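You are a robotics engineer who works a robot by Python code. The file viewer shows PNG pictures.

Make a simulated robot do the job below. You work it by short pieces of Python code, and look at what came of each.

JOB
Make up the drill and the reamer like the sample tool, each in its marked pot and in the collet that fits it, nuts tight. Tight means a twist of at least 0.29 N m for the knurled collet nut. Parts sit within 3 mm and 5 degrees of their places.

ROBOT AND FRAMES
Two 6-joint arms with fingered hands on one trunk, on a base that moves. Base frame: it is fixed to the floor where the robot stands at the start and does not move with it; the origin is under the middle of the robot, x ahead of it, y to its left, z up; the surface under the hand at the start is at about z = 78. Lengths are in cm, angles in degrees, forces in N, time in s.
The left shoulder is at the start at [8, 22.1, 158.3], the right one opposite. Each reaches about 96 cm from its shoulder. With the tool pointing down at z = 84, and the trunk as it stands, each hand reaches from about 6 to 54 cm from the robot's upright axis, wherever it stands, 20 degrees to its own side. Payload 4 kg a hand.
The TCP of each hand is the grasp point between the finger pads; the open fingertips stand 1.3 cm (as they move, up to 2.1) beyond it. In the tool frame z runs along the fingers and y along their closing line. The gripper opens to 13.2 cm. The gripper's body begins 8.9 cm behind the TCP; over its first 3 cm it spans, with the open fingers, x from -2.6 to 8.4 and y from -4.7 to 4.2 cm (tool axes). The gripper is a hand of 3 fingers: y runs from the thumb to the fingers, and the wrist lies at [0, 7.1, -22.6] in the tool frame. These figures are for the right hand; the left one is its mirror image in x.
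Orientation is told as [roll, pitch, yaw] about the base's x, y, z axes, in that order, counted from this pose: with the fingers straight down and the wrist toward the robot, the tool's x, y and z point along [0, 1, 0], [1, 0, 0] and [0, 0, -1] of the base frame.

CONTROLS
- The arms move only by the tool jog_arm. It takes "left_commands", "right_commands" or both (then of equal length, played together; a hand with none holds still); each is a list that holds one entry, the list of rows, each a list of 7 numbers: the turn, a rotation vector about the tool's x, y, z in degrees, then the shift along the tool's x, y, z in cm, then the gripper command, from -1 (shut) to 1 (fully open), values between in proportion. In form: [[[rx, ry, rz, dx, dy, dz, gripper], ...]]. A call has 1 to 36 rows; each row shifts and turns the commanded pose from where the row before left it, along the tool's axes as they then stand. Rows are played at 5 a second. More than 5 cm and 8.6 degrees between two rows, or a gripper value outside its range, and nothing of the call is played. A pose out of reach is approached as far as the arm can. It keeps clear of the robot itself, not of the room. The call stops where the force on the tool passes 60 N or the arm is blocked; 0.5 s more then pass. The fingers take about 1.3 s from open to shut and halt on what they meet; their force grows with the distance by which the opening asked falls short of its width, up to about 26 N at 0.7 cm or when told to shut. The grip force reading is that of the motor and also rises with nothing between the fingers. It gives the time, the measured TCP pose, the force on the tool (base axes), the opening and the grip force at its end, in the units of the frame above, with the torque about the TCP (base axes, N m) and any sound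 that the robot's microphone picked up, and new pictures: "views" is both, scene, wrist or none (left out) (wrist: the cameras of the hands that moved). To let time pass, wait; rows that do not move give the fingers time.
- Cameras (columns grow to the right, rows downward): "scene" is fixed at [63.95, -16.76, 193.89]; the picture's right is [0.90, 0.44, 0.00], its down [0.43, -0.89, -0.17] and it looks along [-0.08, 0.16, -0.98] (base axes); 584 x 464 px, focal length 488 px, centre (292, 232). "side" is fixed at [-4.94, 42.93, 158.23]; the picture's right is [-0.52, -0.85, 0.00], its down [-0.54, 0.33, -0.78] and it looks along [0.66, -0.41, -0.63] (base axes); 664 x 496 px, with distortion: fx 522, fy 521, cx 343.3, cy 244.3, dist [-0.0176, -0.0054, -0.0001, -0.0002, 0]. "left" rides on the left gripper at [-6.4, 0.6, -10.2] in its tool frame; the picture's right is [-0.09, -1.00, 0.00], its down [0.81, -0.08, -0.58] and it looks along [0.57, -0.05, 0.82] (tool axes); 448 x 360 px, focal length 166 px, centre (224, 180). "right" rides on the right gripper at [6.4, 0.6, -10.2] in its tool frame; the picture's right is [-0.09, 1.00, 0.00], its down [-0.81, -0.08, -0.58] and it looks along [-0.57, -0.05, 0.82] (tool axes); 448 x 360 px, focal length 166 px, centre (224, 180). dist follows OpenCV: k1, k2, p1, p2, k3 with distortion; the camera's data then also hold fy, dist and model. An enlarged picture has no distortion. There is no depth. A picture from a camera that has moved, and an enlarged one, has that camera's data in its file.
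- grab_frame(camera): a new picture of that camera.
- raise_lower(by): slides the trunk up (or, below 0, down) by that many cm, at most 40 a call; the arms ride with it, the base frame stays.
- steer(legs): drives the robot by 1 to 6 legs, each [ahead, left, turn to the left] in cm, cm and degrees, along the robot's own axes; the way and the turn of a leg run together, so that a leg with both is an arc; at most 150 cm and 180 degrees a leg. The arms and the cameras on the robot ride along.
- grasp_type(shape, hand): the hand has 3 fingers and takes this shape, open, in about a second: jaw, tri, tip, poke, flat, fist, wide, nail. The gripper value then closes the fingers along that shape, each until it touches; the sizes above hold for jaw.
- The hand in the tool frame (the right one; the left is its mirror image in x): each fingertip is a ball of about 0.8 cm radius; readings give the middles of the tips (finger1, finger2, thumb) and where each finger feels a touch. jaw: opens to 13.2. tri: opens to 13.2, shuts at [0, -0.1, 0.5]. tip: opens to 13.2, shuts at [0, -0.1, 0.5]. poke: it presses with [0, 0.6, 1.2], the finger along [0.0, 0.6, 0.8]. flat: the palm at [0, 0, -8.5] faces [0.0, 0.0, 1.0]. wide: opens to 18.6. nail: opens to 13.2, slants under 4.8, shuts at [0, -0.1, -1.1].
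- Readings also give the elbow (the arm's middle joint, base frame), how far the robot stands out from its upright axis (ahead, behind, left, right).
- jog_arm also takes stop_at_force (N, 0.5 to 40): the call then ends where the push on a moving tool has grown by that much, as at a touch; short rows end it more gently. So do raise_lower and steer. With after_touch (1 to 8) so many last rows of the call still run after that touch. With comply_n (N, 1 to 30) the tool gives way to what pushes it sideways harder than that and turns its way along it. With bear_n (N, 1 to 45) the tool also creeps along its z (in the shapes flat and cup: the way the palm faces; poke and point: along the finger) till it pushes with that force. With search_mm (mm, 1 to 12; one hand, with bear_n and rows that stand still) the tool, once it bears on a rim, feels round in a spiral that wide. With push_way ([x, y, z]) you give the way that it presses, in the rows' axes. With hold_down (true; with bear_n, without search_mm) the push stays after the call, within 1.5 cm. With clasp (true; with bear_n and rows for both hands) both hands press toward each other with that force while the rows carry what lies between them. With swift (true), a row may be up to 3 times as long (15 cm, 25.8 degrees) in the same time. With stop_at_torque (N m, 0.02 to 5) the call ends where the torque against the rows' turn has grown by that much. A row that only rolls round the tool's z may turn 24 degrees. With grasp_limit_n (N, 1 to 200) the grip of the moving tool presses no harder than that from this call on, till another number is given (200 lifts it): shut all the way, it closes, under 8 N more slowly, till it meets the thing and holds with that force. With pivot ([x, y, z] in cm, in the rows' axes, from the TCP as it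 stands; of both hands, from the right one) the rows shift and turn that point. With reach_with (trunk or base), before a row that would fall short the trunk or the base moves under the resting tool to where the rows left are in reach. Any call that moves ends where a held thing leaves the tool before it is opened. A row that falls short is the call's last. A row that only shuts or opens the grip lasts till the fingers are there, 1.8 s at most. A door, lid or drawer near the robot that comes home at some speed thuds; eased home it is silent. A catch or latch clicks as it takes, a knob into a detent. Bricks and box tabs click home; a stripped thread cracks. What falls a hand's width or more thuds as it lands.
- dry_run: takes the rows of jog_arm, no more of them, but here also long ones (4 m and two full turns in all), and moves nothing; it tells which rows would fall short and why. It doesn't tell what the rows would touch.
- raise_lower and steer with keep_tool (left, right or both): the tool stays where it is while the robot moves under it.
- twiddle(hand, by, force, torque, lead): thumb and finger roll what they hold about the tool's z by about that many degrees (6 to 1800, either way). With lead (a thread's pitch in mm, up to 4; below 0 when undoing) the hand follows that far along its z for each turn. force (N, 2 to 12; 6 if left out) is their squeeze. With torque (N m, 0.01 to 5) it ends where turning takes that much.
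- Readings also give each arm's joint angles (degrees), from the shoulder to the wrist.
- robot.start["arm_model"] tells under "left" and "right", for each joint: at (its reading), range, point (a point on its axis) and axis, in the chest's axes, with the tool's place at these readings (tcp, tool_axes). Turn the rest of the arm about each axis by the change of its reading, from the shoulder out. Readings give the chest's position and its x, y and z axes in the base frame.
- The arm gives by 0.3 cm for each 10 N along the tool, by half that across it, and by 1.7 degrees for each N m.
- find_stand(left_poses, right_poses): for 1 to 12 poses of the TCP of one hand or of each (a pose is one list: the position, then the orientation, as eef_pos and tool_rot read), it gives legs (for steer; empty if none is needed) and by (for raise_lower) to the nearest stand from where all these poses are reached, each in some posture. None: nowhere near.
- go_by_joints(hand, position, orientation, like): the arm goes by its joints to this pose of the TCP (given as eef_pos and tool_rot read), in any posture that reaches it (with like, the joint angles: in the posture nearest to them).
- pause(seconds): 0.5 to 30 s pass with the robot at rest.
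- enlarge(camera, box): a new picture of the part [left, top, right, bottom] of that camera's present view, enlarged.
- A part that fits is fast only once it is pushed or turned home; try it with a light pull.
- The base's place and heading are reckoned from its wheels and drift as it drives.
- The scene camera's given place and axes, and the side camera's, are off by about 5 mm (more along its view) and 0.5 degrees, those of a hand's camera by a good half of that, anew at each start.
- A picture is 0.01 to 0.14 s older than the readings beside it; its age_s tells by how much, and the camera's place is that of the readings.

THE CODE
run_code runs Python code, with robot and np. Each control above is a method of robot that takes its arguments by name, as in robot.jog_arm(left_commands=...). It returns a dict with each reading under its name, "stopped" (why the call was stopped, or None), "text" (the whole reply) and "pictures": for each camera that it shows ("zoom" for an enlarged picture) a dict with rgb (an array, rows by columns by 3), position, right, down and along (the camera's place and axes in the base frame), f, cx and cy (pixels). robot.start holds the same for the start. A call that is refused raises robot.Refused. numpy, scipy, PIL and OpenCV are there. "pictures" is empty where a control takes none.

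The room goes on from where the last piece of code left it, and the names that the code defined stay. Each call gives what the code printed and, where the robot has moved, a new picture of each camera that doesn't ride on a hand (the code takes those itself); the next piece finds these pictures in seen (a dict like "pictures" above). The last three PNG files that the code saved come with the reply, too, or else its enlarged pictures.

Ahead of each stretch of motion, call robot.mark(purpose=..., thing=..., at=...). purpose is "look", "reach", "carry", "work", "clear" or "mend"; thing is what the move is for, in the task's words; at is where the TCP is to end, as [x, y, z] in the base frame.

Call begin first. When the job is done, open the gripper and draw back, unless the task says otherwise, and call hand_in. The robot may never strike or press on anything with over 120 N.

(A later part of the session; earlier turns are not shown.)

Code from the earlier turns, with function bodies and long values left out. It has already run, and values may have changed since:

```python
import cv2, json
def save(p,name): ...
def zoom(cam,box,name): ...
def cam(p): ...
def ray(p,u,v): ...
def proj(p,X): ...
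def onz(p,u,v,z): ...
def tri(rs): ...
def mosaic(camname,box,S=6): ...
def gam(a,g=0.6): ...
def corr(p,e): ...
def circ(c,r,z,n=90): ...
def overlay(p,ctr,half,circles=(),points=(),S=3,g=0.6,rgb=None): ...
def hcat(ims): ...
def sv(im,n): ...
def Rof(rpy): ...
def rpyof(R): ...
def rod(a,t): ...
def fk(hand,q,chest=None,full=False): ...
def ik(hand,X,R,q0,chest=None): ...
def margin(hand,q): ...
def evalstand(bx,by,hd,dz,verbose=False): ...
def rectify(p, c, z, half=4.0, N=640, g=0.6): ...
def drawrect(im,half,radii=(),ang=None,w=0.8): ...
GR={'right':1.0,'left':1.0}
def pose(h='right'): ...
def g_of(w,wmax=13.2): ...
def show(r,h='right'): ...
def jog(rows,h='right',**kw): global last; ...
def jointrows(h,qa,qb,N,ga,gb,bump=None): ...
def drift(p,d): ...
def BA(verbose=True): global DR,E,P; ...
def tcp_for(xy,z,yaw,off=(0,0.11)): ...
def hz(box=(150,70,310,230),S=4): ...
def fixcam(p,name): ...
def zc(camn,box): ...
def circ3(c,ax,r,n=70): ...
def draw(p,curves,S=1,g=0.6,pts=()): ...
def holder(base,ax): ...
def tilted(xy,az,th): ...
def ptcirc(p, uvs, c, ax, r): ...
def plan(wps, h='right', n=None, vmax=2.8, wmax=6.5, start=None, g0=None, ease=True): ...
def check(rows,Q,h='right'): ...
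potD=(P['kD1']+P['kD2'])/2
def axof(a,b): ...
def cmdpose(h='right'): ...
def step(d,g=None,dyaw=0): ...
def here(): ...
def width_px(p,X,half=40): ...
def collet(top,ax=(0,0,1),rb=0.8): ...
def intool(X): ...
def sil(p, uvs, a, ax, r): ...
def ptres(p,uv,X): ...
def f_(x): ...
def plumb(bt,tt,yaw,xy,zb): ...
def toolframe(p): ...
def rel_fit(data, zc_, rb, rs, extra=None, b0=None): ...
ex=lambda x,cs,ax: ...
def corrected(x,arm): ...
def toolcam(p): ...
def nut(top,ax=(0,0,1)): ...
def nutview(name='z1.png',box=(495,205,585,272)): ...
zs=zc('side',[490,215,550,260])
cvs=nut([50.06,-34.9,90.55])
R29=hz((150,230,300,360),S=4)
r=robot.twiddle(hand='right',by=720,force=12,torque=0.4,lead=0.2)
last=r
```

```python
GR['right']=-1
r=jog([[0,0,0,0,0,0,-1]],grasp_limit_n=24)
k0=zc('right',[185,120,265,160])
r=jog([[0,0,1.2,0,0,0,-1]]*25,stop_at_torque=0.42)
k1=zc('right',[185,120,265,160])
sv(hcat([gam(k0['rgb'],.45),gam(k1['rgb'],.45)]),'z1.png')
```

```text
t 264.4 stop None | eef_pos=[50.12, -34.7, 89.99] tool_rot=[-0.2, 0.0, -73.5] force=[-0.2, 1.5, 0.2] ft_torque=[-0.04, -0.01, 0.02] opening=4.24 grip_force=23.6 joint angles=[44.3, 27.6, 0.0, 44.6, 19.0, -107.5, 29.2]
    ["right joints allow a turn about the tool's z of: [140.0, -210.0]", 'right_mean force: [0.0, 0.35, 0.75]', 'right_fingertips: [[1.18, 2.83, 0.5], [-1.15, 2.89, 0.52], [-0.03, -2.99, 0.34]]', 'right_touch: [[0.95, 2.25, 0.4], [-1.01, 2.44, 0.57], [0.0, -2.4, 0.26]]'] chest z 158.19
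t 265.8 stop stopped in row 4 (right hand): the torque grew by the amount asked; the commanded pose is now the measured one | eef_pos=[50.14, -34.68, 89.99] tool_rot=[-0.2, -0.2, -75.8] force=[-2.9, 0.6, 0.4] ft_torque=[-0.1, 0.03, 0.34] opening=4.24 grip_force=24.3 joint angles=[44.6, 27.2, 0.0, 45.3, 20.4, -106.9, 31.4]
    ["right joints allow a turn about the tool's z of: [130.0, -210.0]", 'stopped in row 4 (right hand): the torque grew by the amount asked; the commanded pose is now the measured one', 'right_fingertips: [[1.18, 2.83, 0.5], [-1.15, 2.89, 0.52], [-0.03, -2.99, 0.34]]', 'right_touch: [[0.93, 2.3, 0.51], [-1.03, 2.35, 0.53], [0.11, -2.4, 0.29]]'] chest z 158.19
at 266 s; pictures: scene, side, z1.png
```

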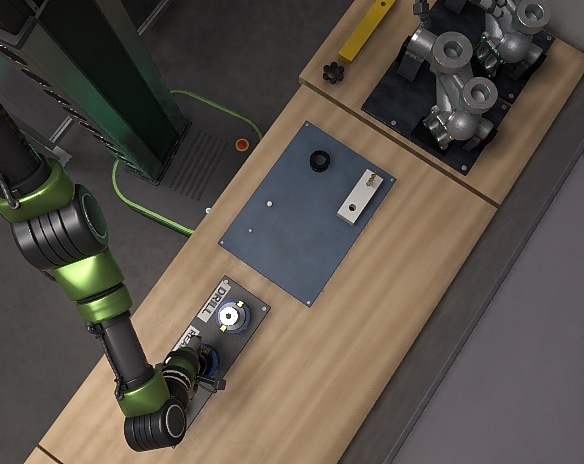

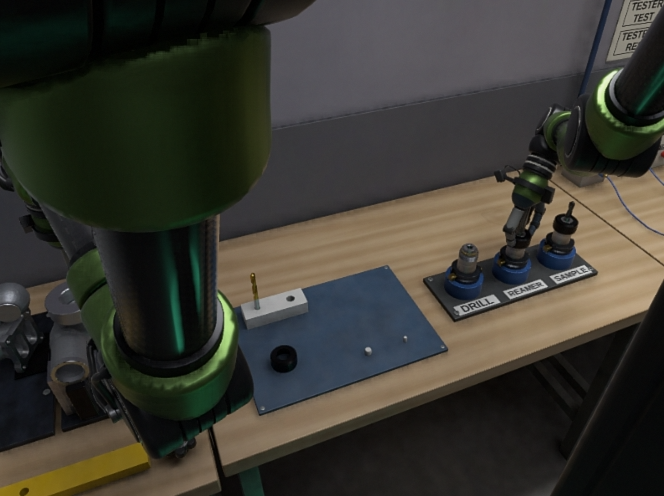

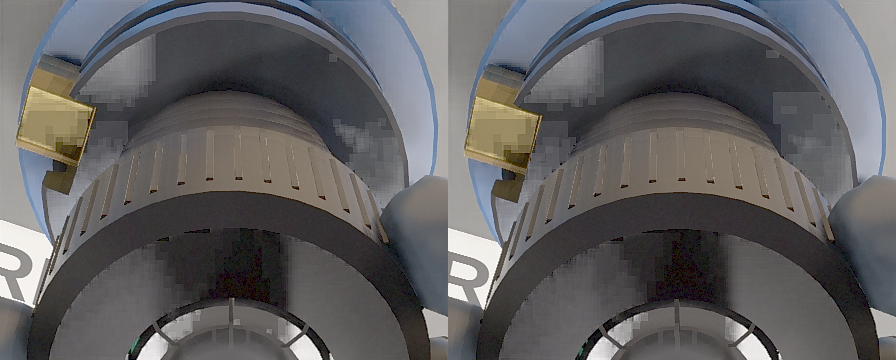

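```python
p,rp=here()
robot.mark(purpose='clear',thing='collet nut on the reamer holder',at=list(map(float,p+[0,0,11.5])))
r=jog([[0,0,0,0,0,0,g_of(7.2)]])
p,rp=here(); dxy=(P['drill'][:2]*0.7+P['drillhole'][:2]*0.3)+[-0.1,-0.12]; X=tcp_for(dxy,94.4,-128,(0.57,-0.05))
rows,Q=plan([(p+[0,0,2.5],[0,0,-80],None,0.8),(p+[0,0,11.3],-118,None,1.3),(p+[2.2,5.5,12.6],-128,None,2.4),([60,-3,100],-128,g_of(5),3.6),(X+[-1.0,-3.5,1.6],-128,g_of(4),3.2),(X,-128,g_of(4),1.3)],start=(p,rp))
print(Q[::2,:6])
if check(rows,Q):
    robot.mark(purpose='reach',thing='drill',at=list(map(float,X+[0,0,-5.1])))
    r=jog(rows); print('cmd',cmdpose(),X)
    R30=hz((150,70,310,210),S=6); c=corr(R30,E['right']); zs=zc('side',[215,215,315,315])
    cv_=[circ(dxy,.5,91.1),circ(dxy,.5,81.7)]
    sv(hcat([draw(c,cv_),draw(zs,cv_,1.4)]),'z1.png')
```

```text
t 267.2 stop None | eef_pos=[49.95, -34.57, 90.03] tool_rot=[-0.2, 0.1, -76.5] force=[0.2, 0.2, 2.0] ft_torque=[0.02, -0.03, 0.01] opening=7.11 grip_force=0.0 joint angles=[44.7, 27.2, 0.0, 45.3, 20.8, -106.8, 31.9]
    ["right joints allow a turn about the tool's z of: [130.0, -210.0]", 'right_mean force: [-0.9, -0.16, 0.99]', 'right_fingertips: [[1.17, 4.28, 0.5], [-1.18, 4.41, 0.48], [0.01, -4.52, 0.41]]'] chest z 158.19
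[[  50.14  -34.68   90.     -0.2     0.1   -76.5 ]
 [  50.14  -34.68   91.12   -0.07    0.03  -77.58]
 [  50.14  -34.68   92.9     0.      0.    -80.87]
 [  50.14  -34.68   95.53    0.      0.    -89.85]
 [  50.14  -34.68   98.5     0.      0.   -102.99]
 [  50.14  -34.68  100.88    0.      0.   -115.44]
 [  51.14  -32.28  102.27    0.      0.   -125.23]
 [  53.16  -26.78  102.55    0.      0.   -128.  ]
 [  55.12  -20.31  102.09    0.      0.   -128.  ]
 [  57.16  -13.09  101.32    0.      0.   -128.  ]
 [  59.14   -5.97  100.41    0.      0.   -128.  ]
 [  61.05    0.56   99.45    0.      0.   -128.  ]
 [  63.07    7.32   98.19    0.      0.   -128.  ]
 [  64.81   13.19   96.83    0.      0.   -128.  ]
 [  65.9    16.91   95.66    0.      0.   -128.  ]
 [  66.54   19.15   94.64    0.      0.   -128.  ]]
31 rows; margin 1 every row is in reach
t 274.5 stop None | eef_pos=[66.58, 19.38, 94.43] tool_rot=[0.0, 0.0, -127.6] force=[-0.7, -0.6, 0.0] ft_torque=[0.0, 0.01, -0.03] opening=4.14 grip_force=0.1 joint angles=[-21.5, 21.7, 0.0, 61.6, 25.2, -50.1, 138.7]
    ["right joints allow a turn about the tool's z of: [20.0, -70.0]", 'right_fingertips: [[1.24, 2.86, 0.54], [-1.19, 2.79, 0.52], [-0.02, -2.82, 0.37]]'] chest z 158.26
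cmd [66.5  19.55 94.41] [66.63 19.47 94.4 ]
at 275 s; pictures: scene, side, z1.png
```

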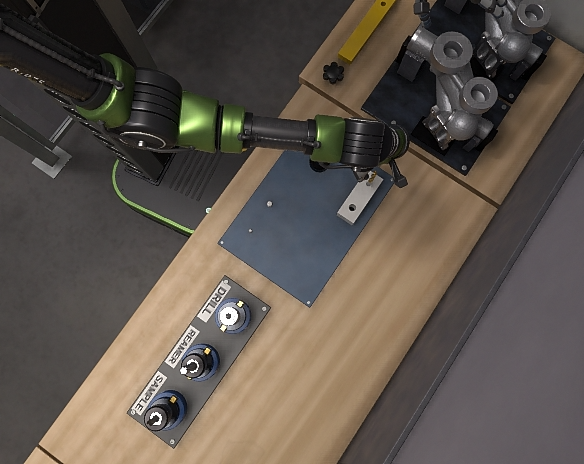

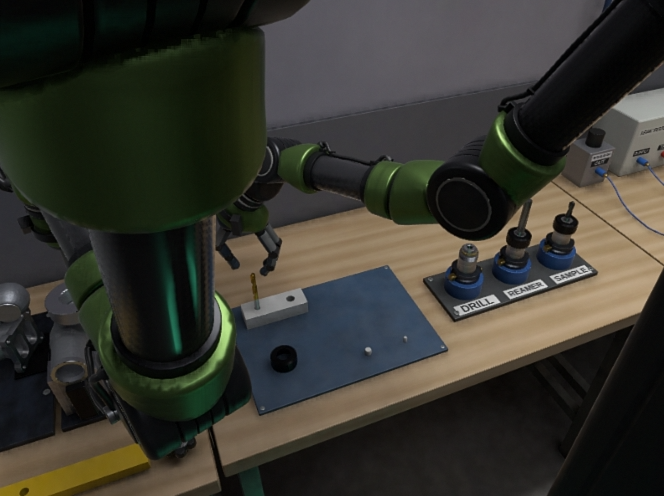

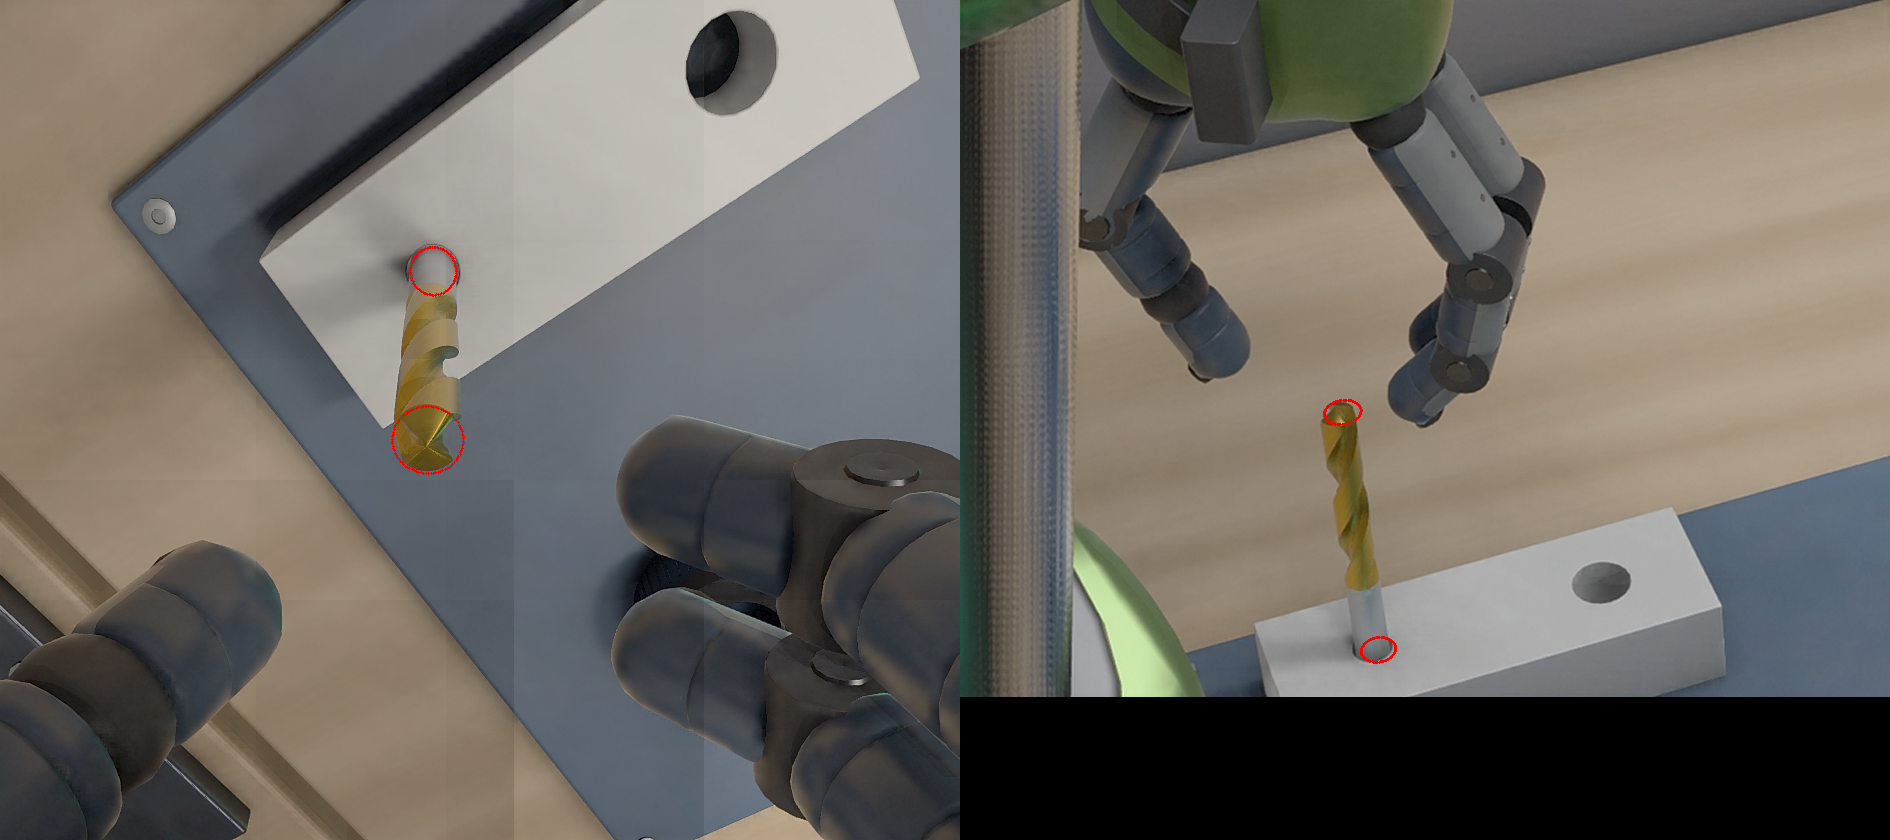

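```python
p,rp=here(); X=p+[0.05,-0.04,0]; X[2]=89.2
rows,Q=plan([(X+[0,0,2],[0,0,-128],g_of(3.6),0.7),(X,[0,0,-128],g_of(2.2),0.5)],start=(p,rp))
r=jog(rows,stop_at_force=5); print(cmdpose())
R31=hz((170,90,290,220),S=6); tc=toolcam(R31); zs=zc('side',[225,235,305,315])
def sphere(cam_,c,r=0.82): return circ3(c,np.array(c)-cam_['position'],r)
p,rp=pose(); zb=p[2]-81.7; ztop=p[2]-91.45
cv_=[sphere(tc,t) for t in last['right_fingertips']]+[circ([0.57,-0.05],.5,zb),circ([0.57,-0.05],.5,0.45)]
sv(hcat([draw(tc,cv_,1.3,pts=[[0.57,-0.05,ztop]]),gam(zs['rgb'])]),'z1.png')
```

```text
t 277.4 stop None | eef_pos=[66.64, 19.39, 89.1] tool_rot=[0.1, 0.0, -128.1] force=[-0.3, -0.1, 0.2] ft_torque=[-0.05, 0.01, 0.0] opening=2.14 grip_force=0.0 joint angles=[-21.6, 25.8, 0.0, 46.0, 30.1, -39.8, 131.9]
    ["right joints allow a turn about the tool's z of: [20.0, -40.0]", 'right_fingertips: [[1.2, 1.91, 0.59], [-1.18, 1.87, 0.53], [0.05, -1.89, 0.4]]'] chest z 158.26
[66.57 19.48 89.14]
at 277 s; pictures: scene, side, z1.png
```

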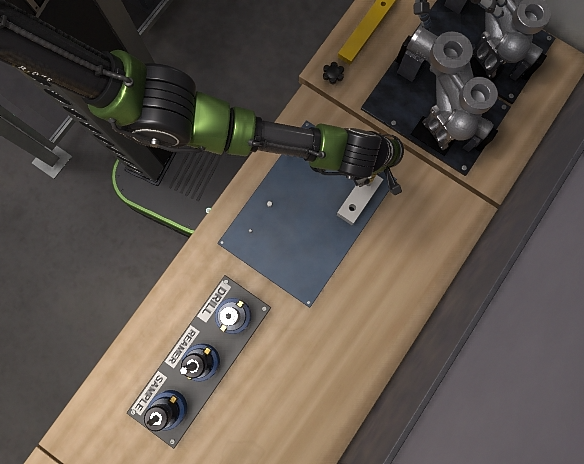

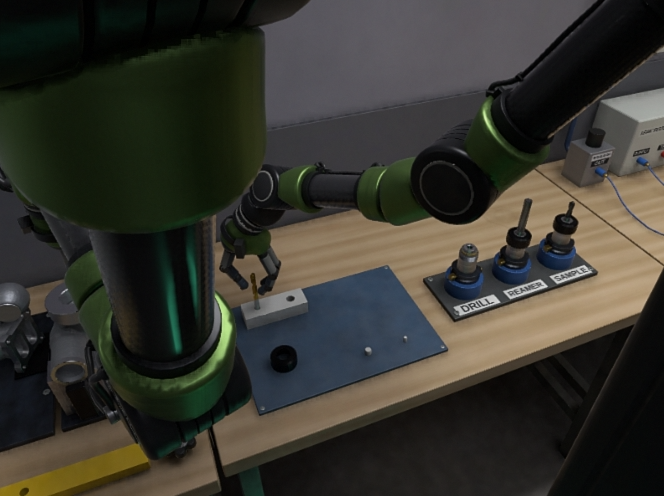

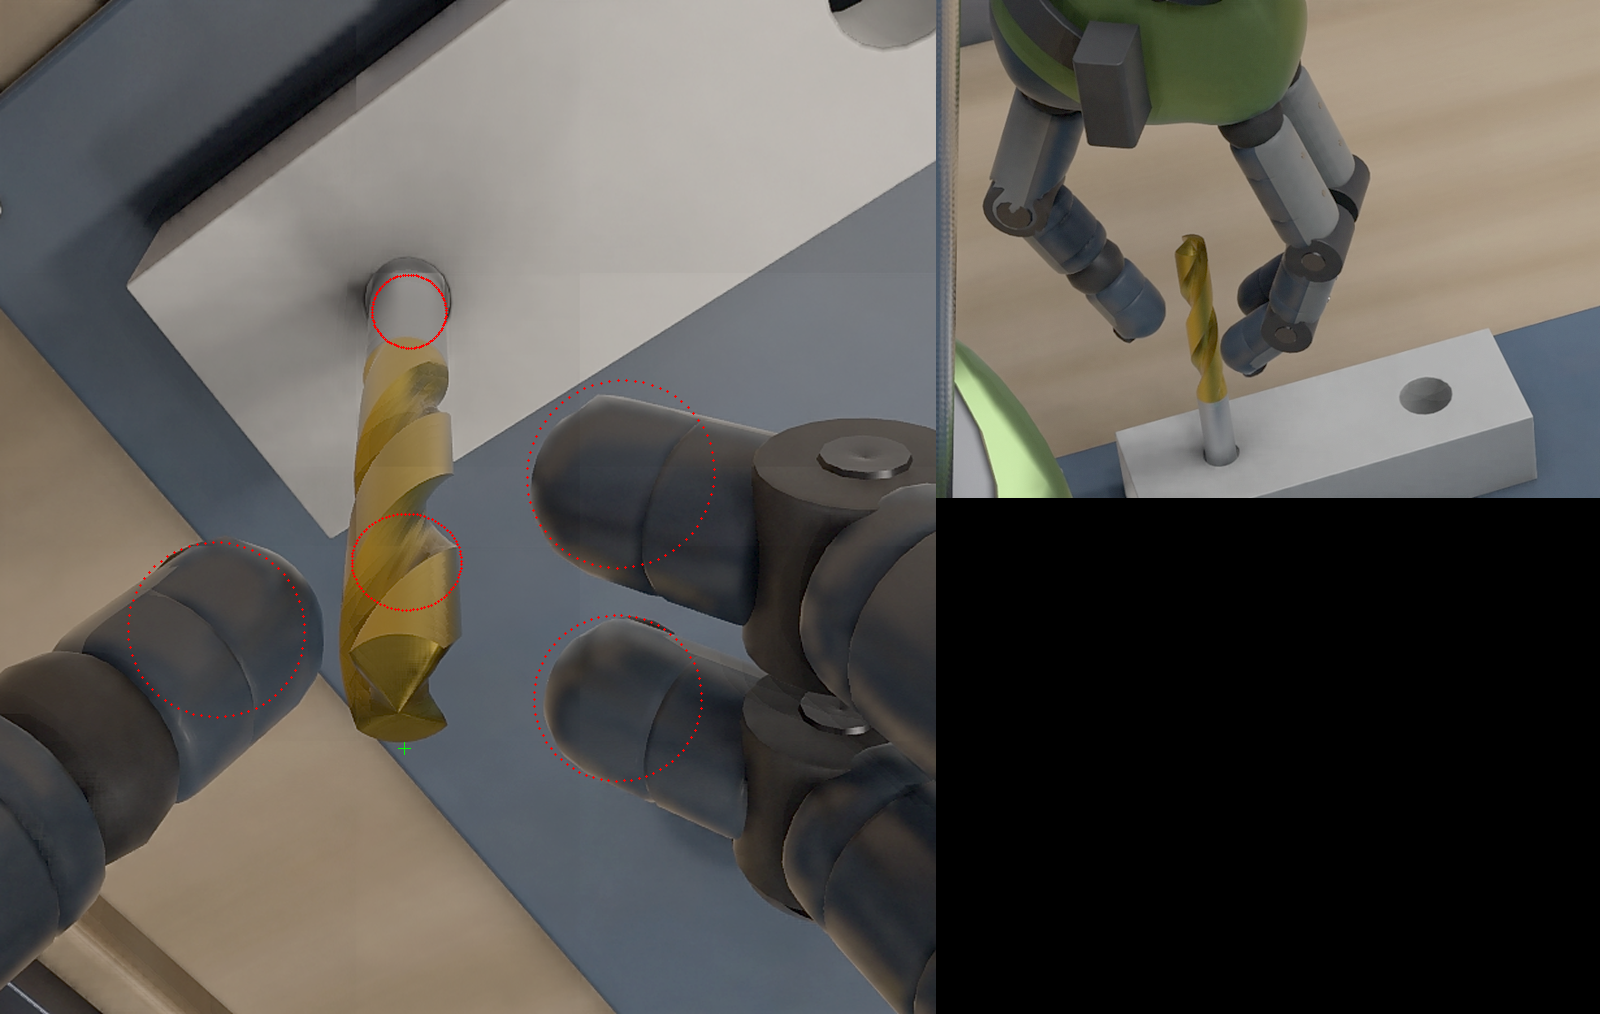

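```python
r=jog([[0,0,0,0.12,0,0,g_of(1.7)],[0,0,0,0.1,0,0,g_of(1.4)]],grasp_limit_n=7)
R32=hz((170,90,290,220),S=6); tc=toolcam(R32)
p,rp=pose(); zb=p[2]-81.7; ztop=p[2]-91.45
cv_=[sphere(tc,t) for t in last['right_fingertips']]+[circ([0.57,-0.05],.5,zb),circ([0.57,-0.05],.5,0.45)]
sv(draw(tc,cv_,1.3,pts=[[0.57,-0.05,ztop]]),'z1.png')
```

```text
t 278.6 stop None | eef_pos=[66.78, 19.22, 89.05] tool_rot=[0.1, 0.0, -128.1] force=[-0.8, 0.3, 0.7] ft_torque=[0.01, -0.01, 0.0] opening=1.52 grip_force=0.0 joint angles=[-21.4, 26.0, 0.0, 45.4, 30.5, -39.6, 131.3]
    ["right joints allow a turn about the tool's z of: [20.0, -40.0]", 'right_fingertips: [[1.25, 1.4, 0.55], [-1.2, 1.56, 0.49], [-0.03, -1.49, 0.39]]'] chest z 158.26
at 279 s; pictures: scene, side, z1.png
```

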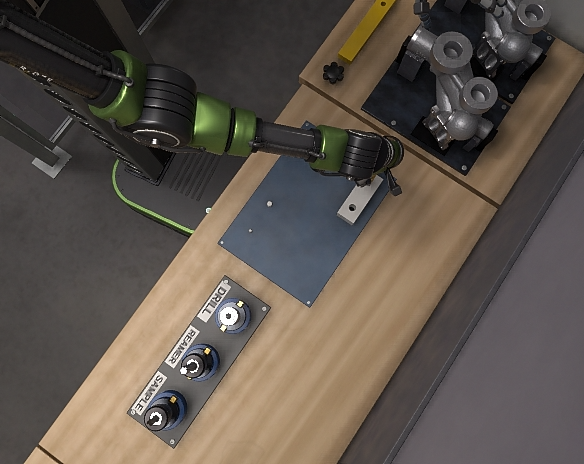

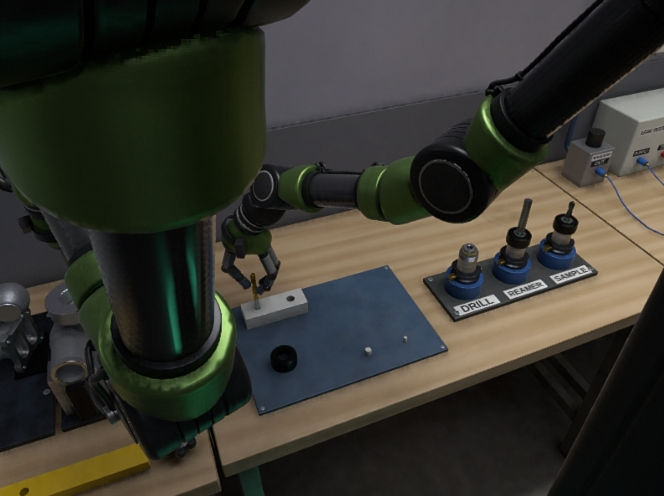

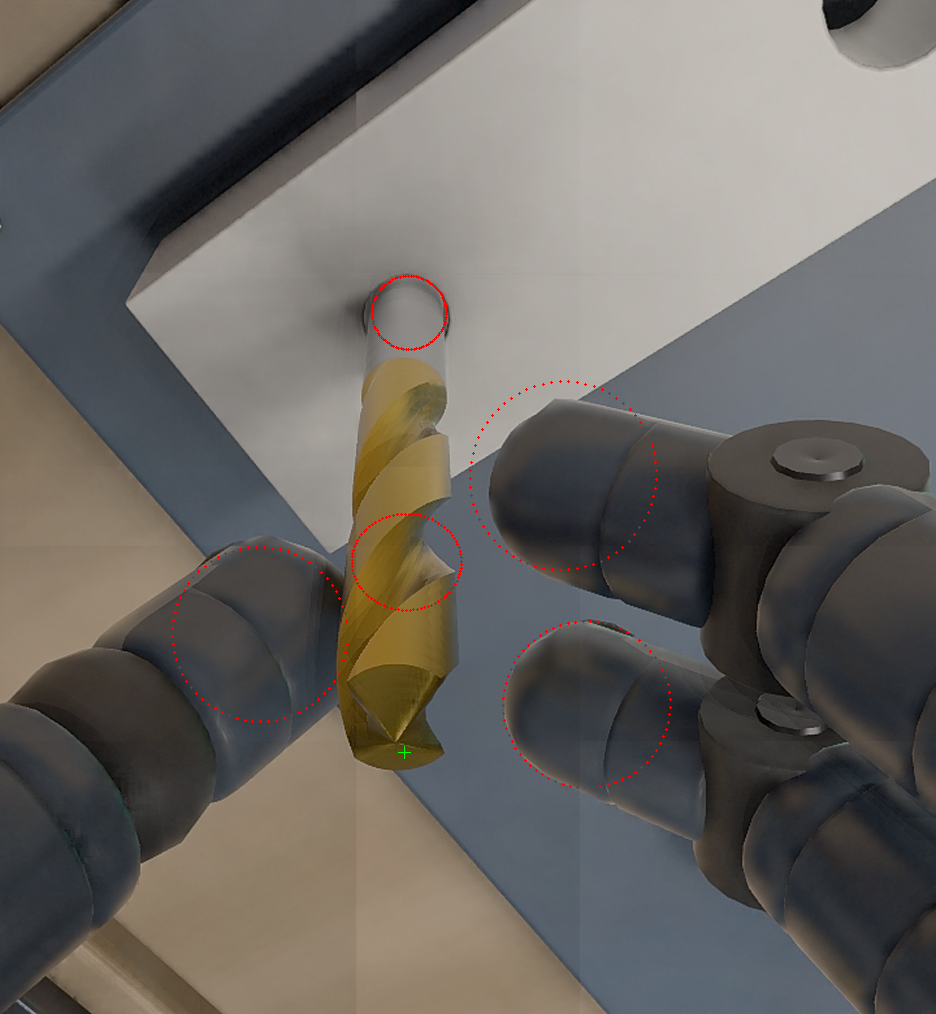

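```python
r=jog([[0,0,0,0,0,0,-1],[0,0,0,0,0,0,-1],[0,0,0,0,0,0,-1]],grasp_limit_n=7)
R33=hz((170,90,290,220),S=6); tc=toolcam(R33); zs=zc('side',[225,235,305,315])
p,rp=pose(); zb=p[2]-81.7; ztop=p[2]-91.45
cv_=[sphere(tc,t) for t in last['right_fingertips']]+[circ([0.57,-0.05],.5,zb),circ([0.57,-0.05],.5,0.45)]
sv(hcat([draw(tc,cv_,1.3,pts=[[0.57,-0.05,ztop]]),gam(zs['rgb'])]),'z1.png')
```

```text
t 280.1 stop None | eef_pos=[66.77, 19.21, 89.02] tool_rot=[0.1, 0.0, -128.1] force=[0.6, -1.0, 0.3] ft_torque=[0.01, -0.01, -0.02] opening=0.07 grip_force=6.7 joint angles=[-21.4, 26.0, 0.0, 45.4, 30.5, -39.5, 131.3]
    ["right joints allow a turn about the tool's z of: [20.0, -40.0]", 'right_mean force: [-0.04, -0.02, 0.14]', 'right_fingertips: [[1.14, 1.17, 0.59], [-1.23, 0.37, 0.3], [0.05, -0.72, 0.26]]', 'right_touch: [[0.71, 0.79, 0.68], -, [0.36, -0.13, 0.45]]'] chest z 158.26
at 280 s; pictures: scene, side, z1.png
```

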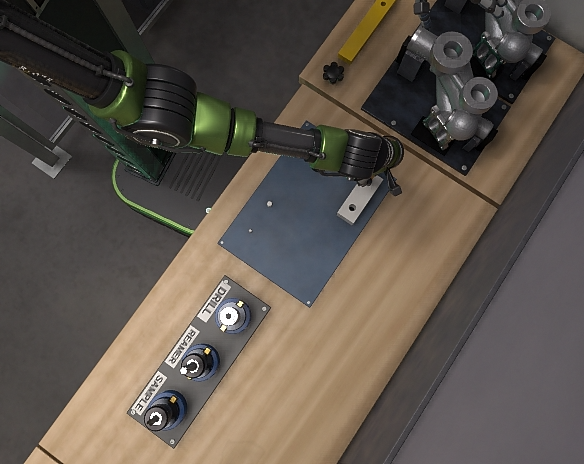

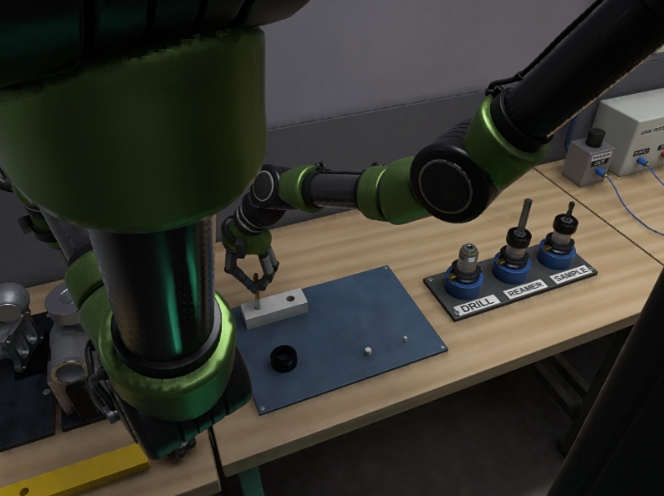

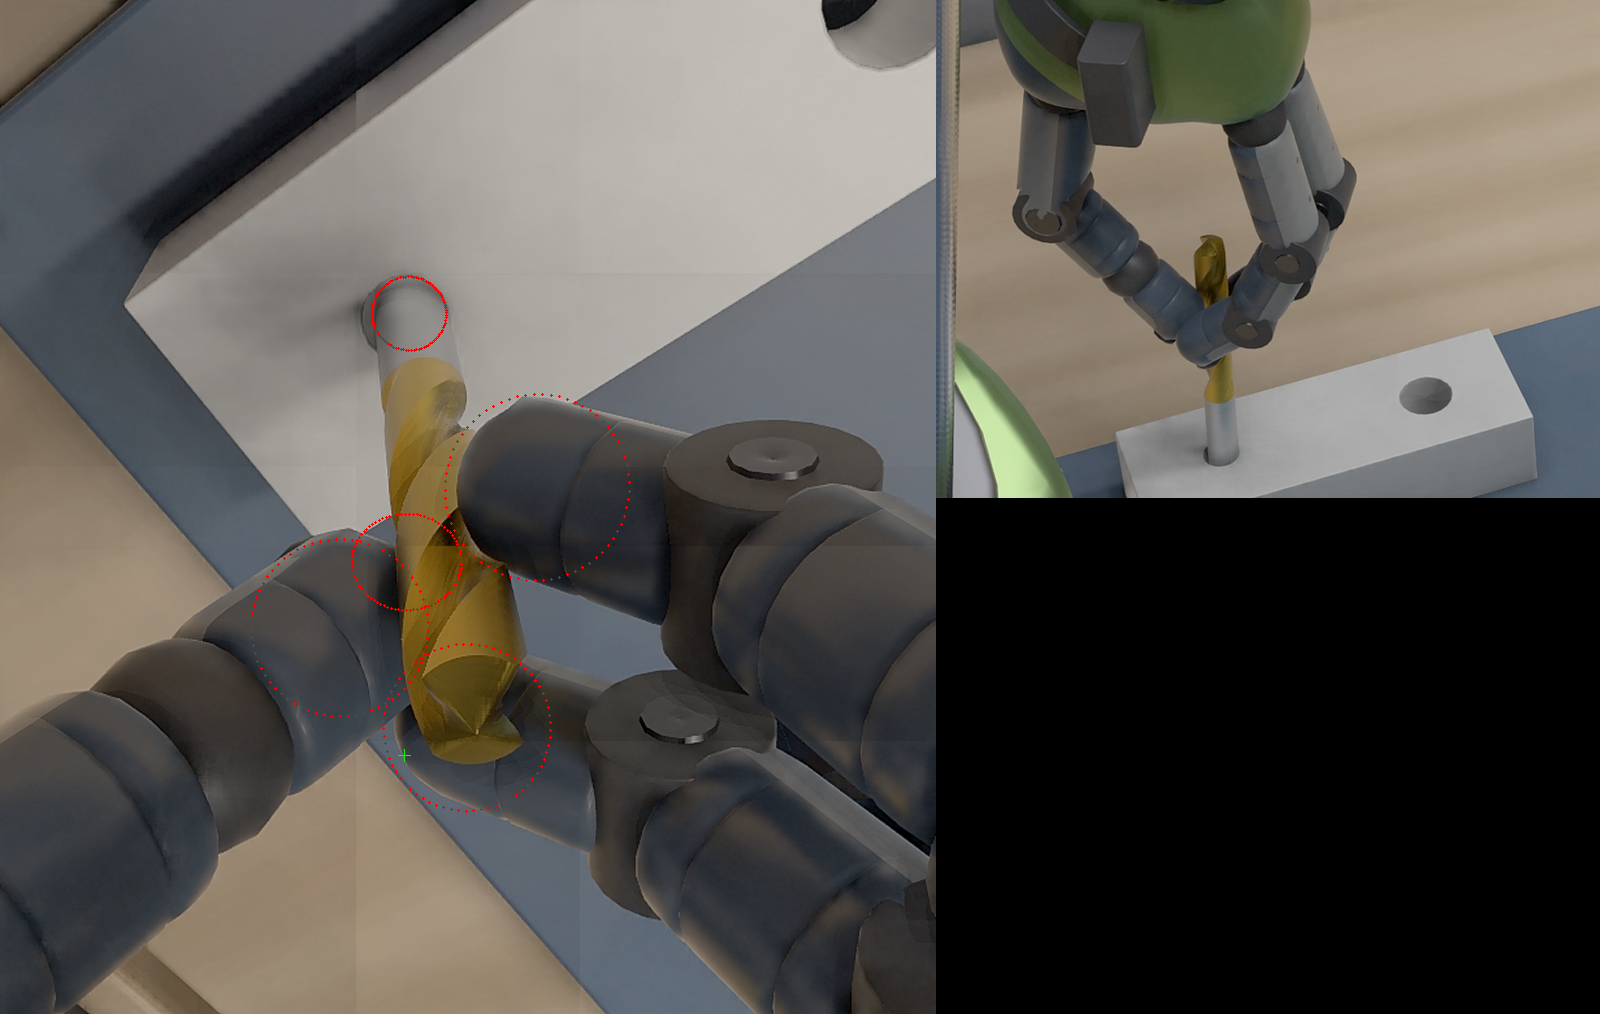

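```python
p,rp=pose(); ztop=p[2]-91.4; zb=p[2]-81.7
tt=onz(tc,476/1.3,736/1.3,ztop); bb=onz(tc,414/1.3,315/1.3,zb); bt=tt+(bb-tt)*12.65/(zb-ztop); print(tt,bb,bt)
R=Rof(rp); ax=R@(tt-bt); lean=np.degrees([np.arctan2(ax[0],ax[2]),np.arctan2(ax[1],ax[2])]); print(lean)
p,rp,X,ro=corrected(np.array([0,0,0,*(lean*0.85)]),bb); print(p,X,ro)
robot.mark(purpose='carry',thing='drill to the yellow collet',at=[*map(float,potD[:2]),95.8])
rows,Q=plan([(X+[0,0,0.5],ro,None,0.2),(X+[0,0,1.9],ro,None,0.3)],start=(p,rp),ease=False)
r=jog(rows,stop_at_force=5)
R34=hz((170,90,290,220),S=6); tc=toolcam(R34); zs=zc('side',[225,230,305,310])
cv_=[circ3(bb,tt-bt,.5)]
sv(hcat([draw(tc,cv_,1.3,pts=[tt]),gam(zs['rgb'])]),'z1.png')
```

```text
[ 0.66  0.48 -2.38] [0.55 0.01 7.32] [ 0.52 -0.13 10.27]
[-1.29 -2.5 ]
[66.75 19.34 89.08] [66.89 19.61 89.07] [   0.55   -2.35 -128.11]
t 282.4 stop None | eef_pos=[66.97, 19.6, 91.12] tool_rot=[0.8, -2.2, -128.2] force=[0.2, -0.5, -0.5] ft_torque=[0.0, 0.0, -0.02] opening=0.04 grip_force=7.5 joint angles=[-22.3, 25.8, 0.0, 49.8, 24.9, -44.0, 137.1]
    ["right joints allow a turn about the tool's z of: [20.0, -40.0]", 'right_fingertips: [[1.19, 1.14, 0.62], [-1.23, 0.37, 0.3], [0.05, -0.8, 0.45]]', 'right_touch: [[0.74, 0.69, 0.56], -, [0.35, -0.19, 0.47]]'] chest z 158.26
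at 282 s; pictures: scene, side, z1.png
```

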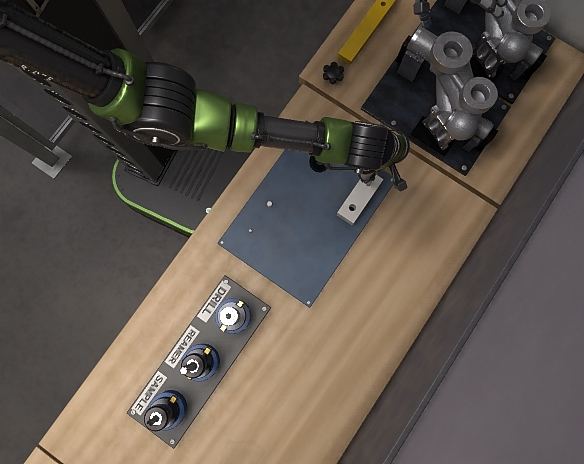

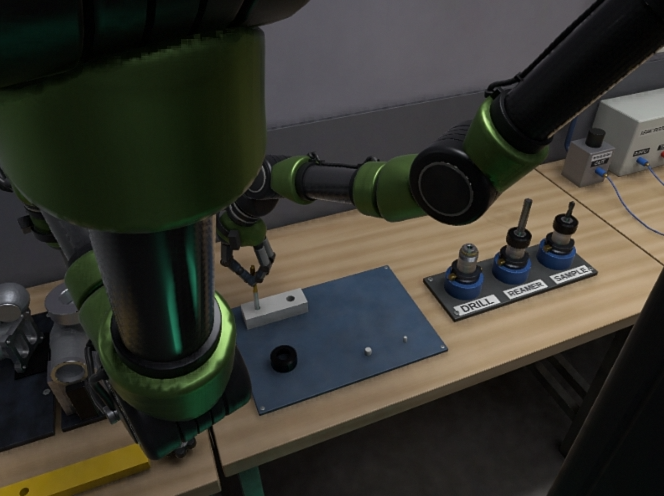

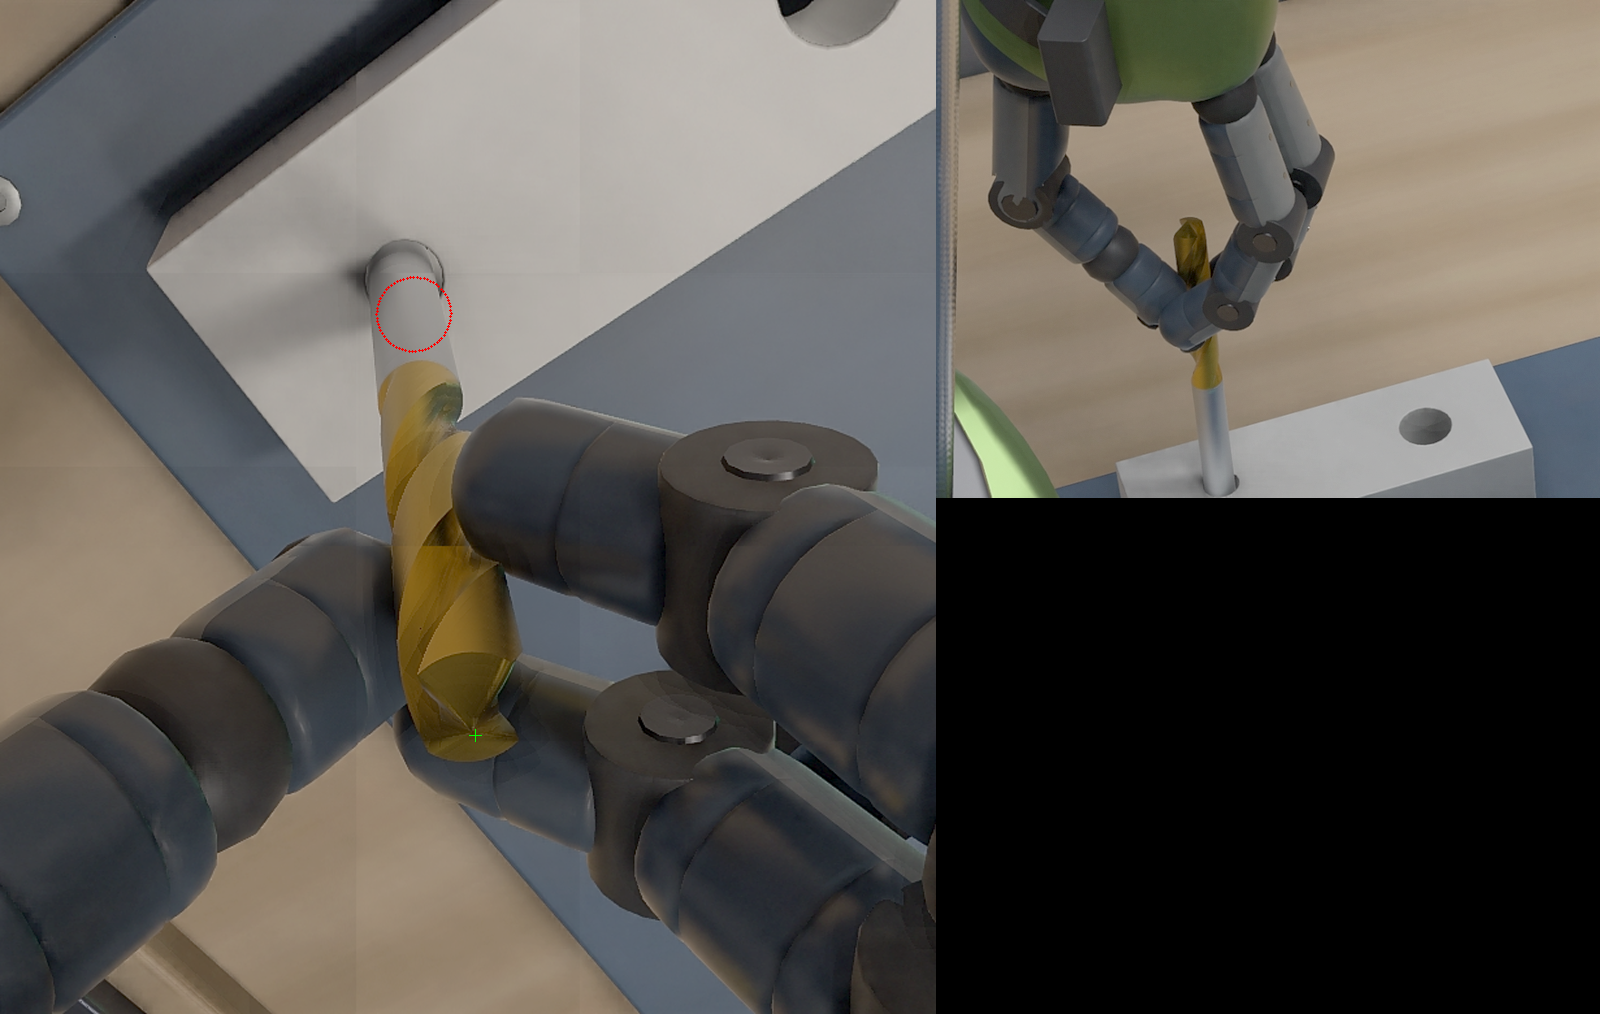

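```python
bt=np.array([0.52,-0.18,10.27]); tt=np.array([0.68,0.45,-2.38])
p,rp=here(); X,ro=plumb(bt,tt,-145,potD,91.1); print(X,ro)
rows,Q=plan([(p+[0,0,1.6],rp,None,0.4),(p+[-0.8,-2.5,5],rp+[0,0,-1],None,1.6),(p+[-5,-14,10],[ro[0],ro[1],-134],None,2.6),([55.5,-11,103.0],[ro[0],ro[1],-142],None,2.8),(X+[0.7,2.4,1.5],ro,None,2.2),(X+[0,0,0.4],ro,None,0.9),(X,ro,None,0.3)],start=(p,rp))
if check(rows,Q):
    r=jog(rows); print('cmd',cmdpose(),X)
    R35=hz((170,70,290,220),S=6); c=corr(R35,E['right']); zs2=zc('side',[430,180,535,275]); tc=toolcam(R35)
    zh=zc('right',[205,105,242,135]); zs=zc('side',[452,232,488,262]); zt=zc('scene',[210,300,250,333])
    sv(hcat([draw(tc,[circ3(bt,tt-bt,.5)],pts=[tt]),draw(zs2,[circ(potD,.62,90.47)],1.8)]),'z2.png')
    sv(hcat([gam(z['rgb']) for z in(zh,zs,zt)]),'z1.png')
```

```text
[ 51.87 -21.71 101.36] [   0.72   -2.85 -145.02]
28 rows; margin 28 every row is in reach
t 289.1 stop None | eef_pos=[51.74, -21.71, 101.45] tool_rot=[0.7, -3.1, -145.0] force=[-0.6, -0.3, -0.4] ft_torque=[-0.01, -0.01, -0.02] opening=0.14 grip_force=7.4 joint angles=[31.9, -0.4, 0.0, 102.9, 33.4, -86.1, 115.6]
    ["right joints allow a turn about the tool's z of: [50.0, -40.0]", 'right_fingertips: [[1.17, 0.99, 0.56], [-1.23, 0.37, 0.3], [0.05, -0.8, 0.45]]', 'right_touch: [[0.8, 0.67, 0.56], -, [0.34, -0.33, 0.36]]'] chest z 158.2
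cmd [ 51.8  -21.68 101.46] [ 51.87 -21.71 101.36]
at 289 s; pictures: scene, side, z2.png, z1.png
```

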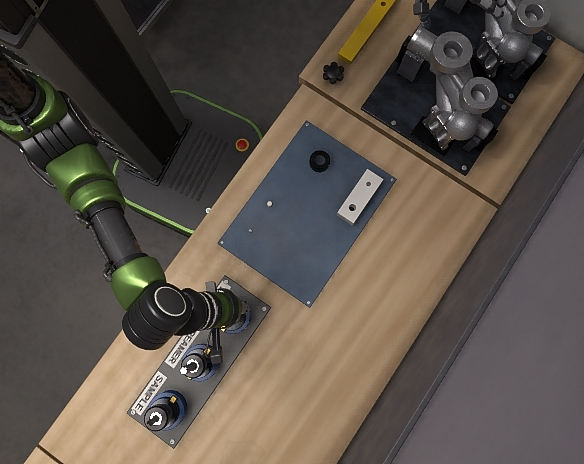

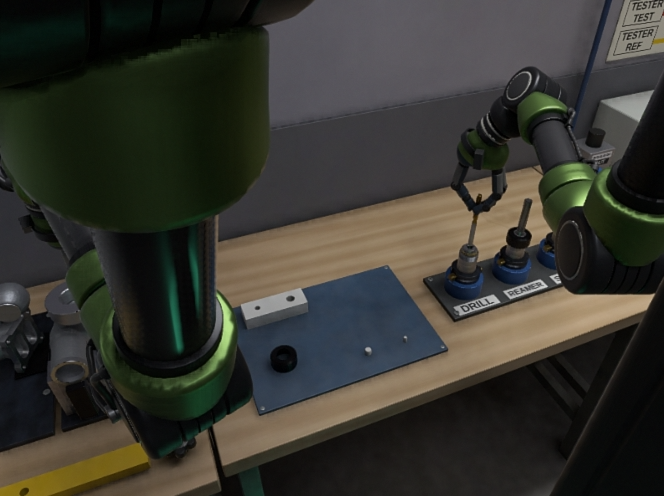

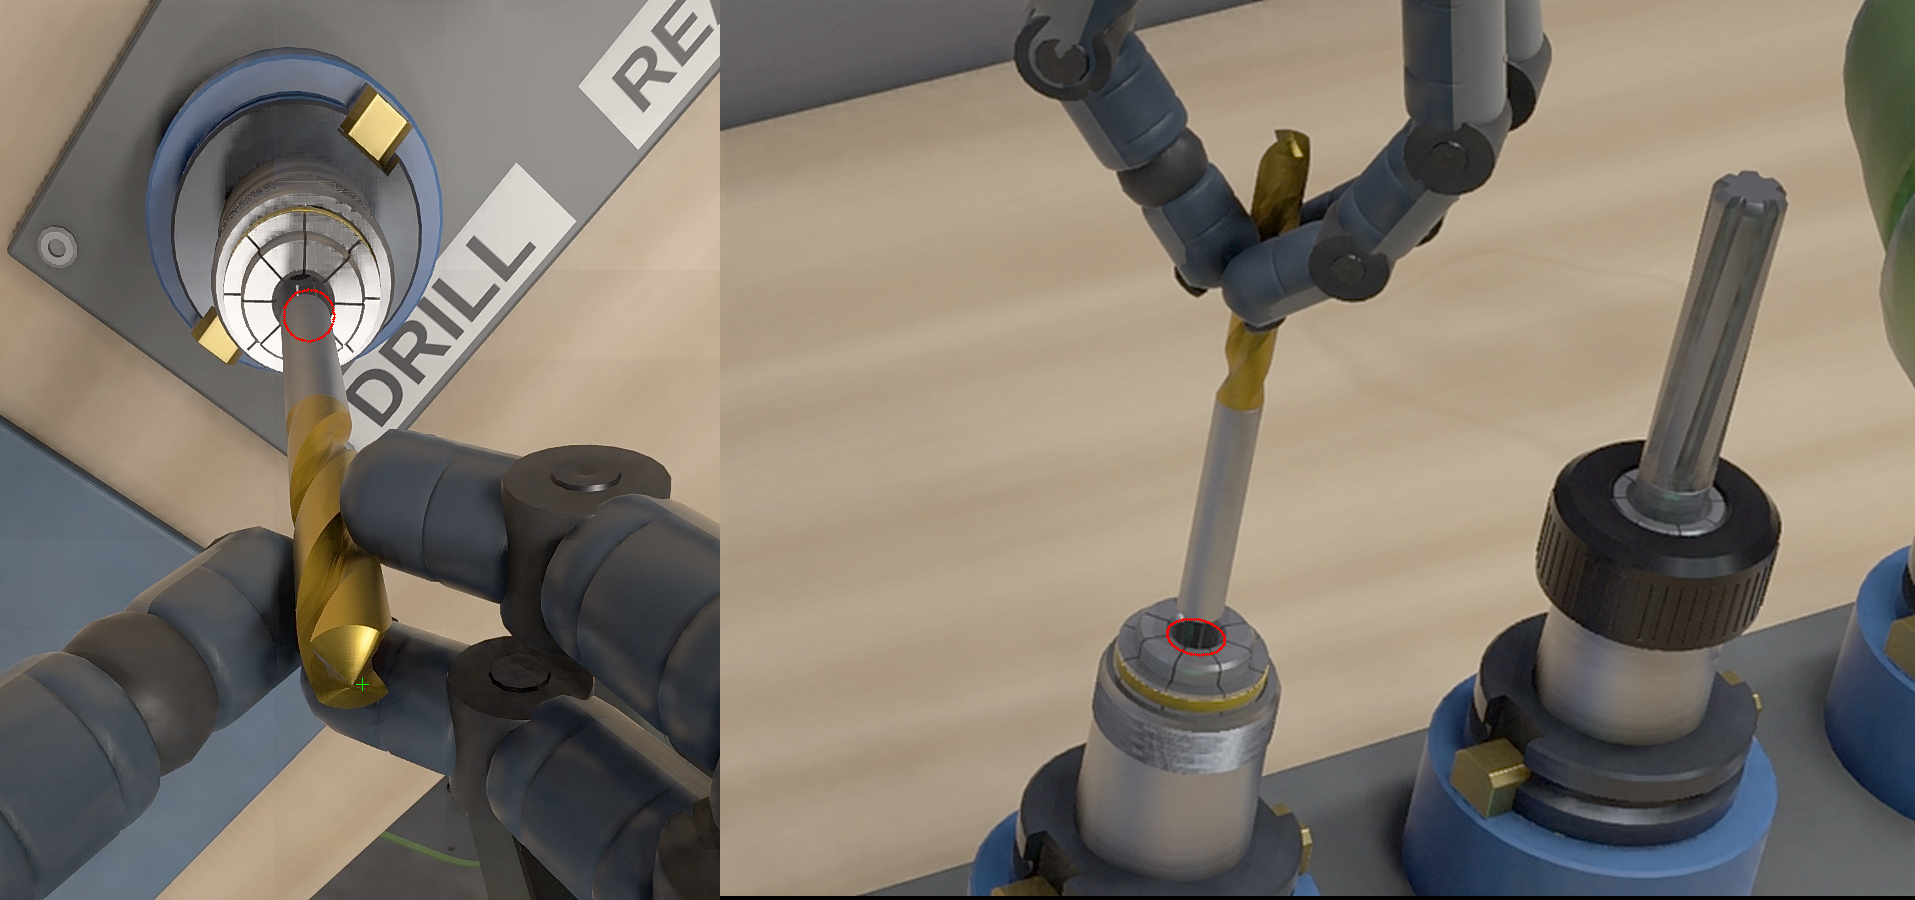

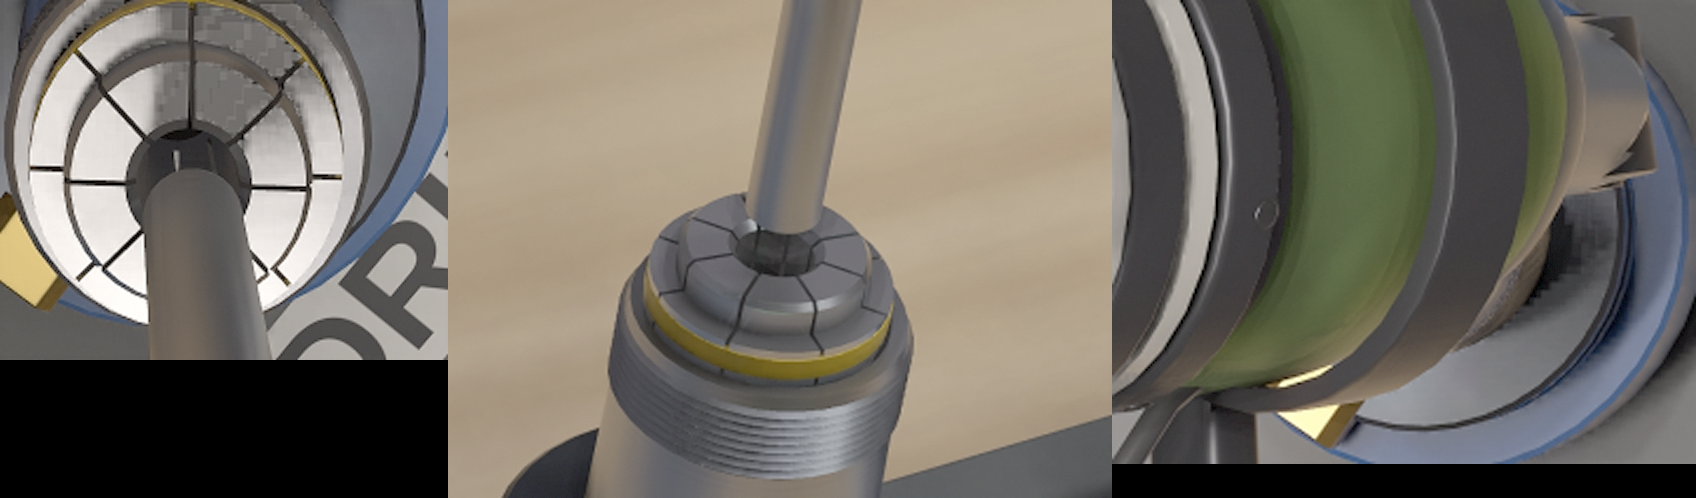

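```python
c35=corr(R35,E['right'])
data=[(zh,[(126,183),(135,150),(158,127),(189,119),(220,127),(243,150),(252,183),(134,215)],[(143,212),(150,188),(168,173),(192,167),(217,173),(234,190)],[(145,260),(150,355),(249,250),(271,355)],1),
(zs,[(285,243),(292,262),(315,274),(345,277),(368,270),(377,255),(370,240)],[(299,206),(308,222),(335,233),(360,231),(372,221)],[(304,170),(331,5),(378,190),(412,5)],1)]
x,ctrs=rel_fit(data,90.47,0.63,0.5,lambda x,cs,ax:[ptres(c35,(352,685),cs[0]+x[:3]+ax*12.65),0.7*ptres(zs2,((1289-720)/1.8,138/1.8),cs[1]+x[:3]+ax*12.65)],potD)
print(Rof(pose()[1]).T@x[:3])
```

```text
bore [ 52.09 -22.38] 0.02
bore [ 52.1  -22.58] 0.03
offset [-0.05  0.1   0.65] lean [-0.2   0.47] res 0.11
[-0.1   0.02 -0.65]
at 289 s; pictures: none, as the robot has not moved
```

```python
r=jog([step([0.04,-0.07,-0.15]),step([0.03,-0.06,-0.15]),step([0,0,-0.12])])
zh=zc('right',[205,105,242,135]); zs=zc('side',[452,232,488,262])
sv(hcat([cv2.resize(gam(z['rgb']),None,fx=1.5,fy=1.5,interpolation=cv2.INTER_CUBIC) for z in(zh,zs)]),'z1.png')
```

```text
t 290.1 stop None | eef_pos=[51.95, -21.77, 100.98] tool_rot=[0.7, -3.1, -145.0] force=[0.4, 0.3, -0.8] ft_torque=[0.01, 0.01, 0.0] opening=0.14 grip_force=7.1 joint angles=[32.0, -0.3, 0.0, 102.1, 33.5, -85.5, 115.1]
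    ["right joints allow a turn about the tool's z of: [50.0, -50.0]", 'right_fingertips: [[1.17, 0.99, 0.56], [-1.23, 0.37, 0.3], [0.05, -0.8, 0.45]]', 'right_touch: [[0.75, 0.6, 0.48], -, [0.31, -0.27, 0.36]]'] chest z 158.2
at 290 s; pictures: scene, side, z1.png
```

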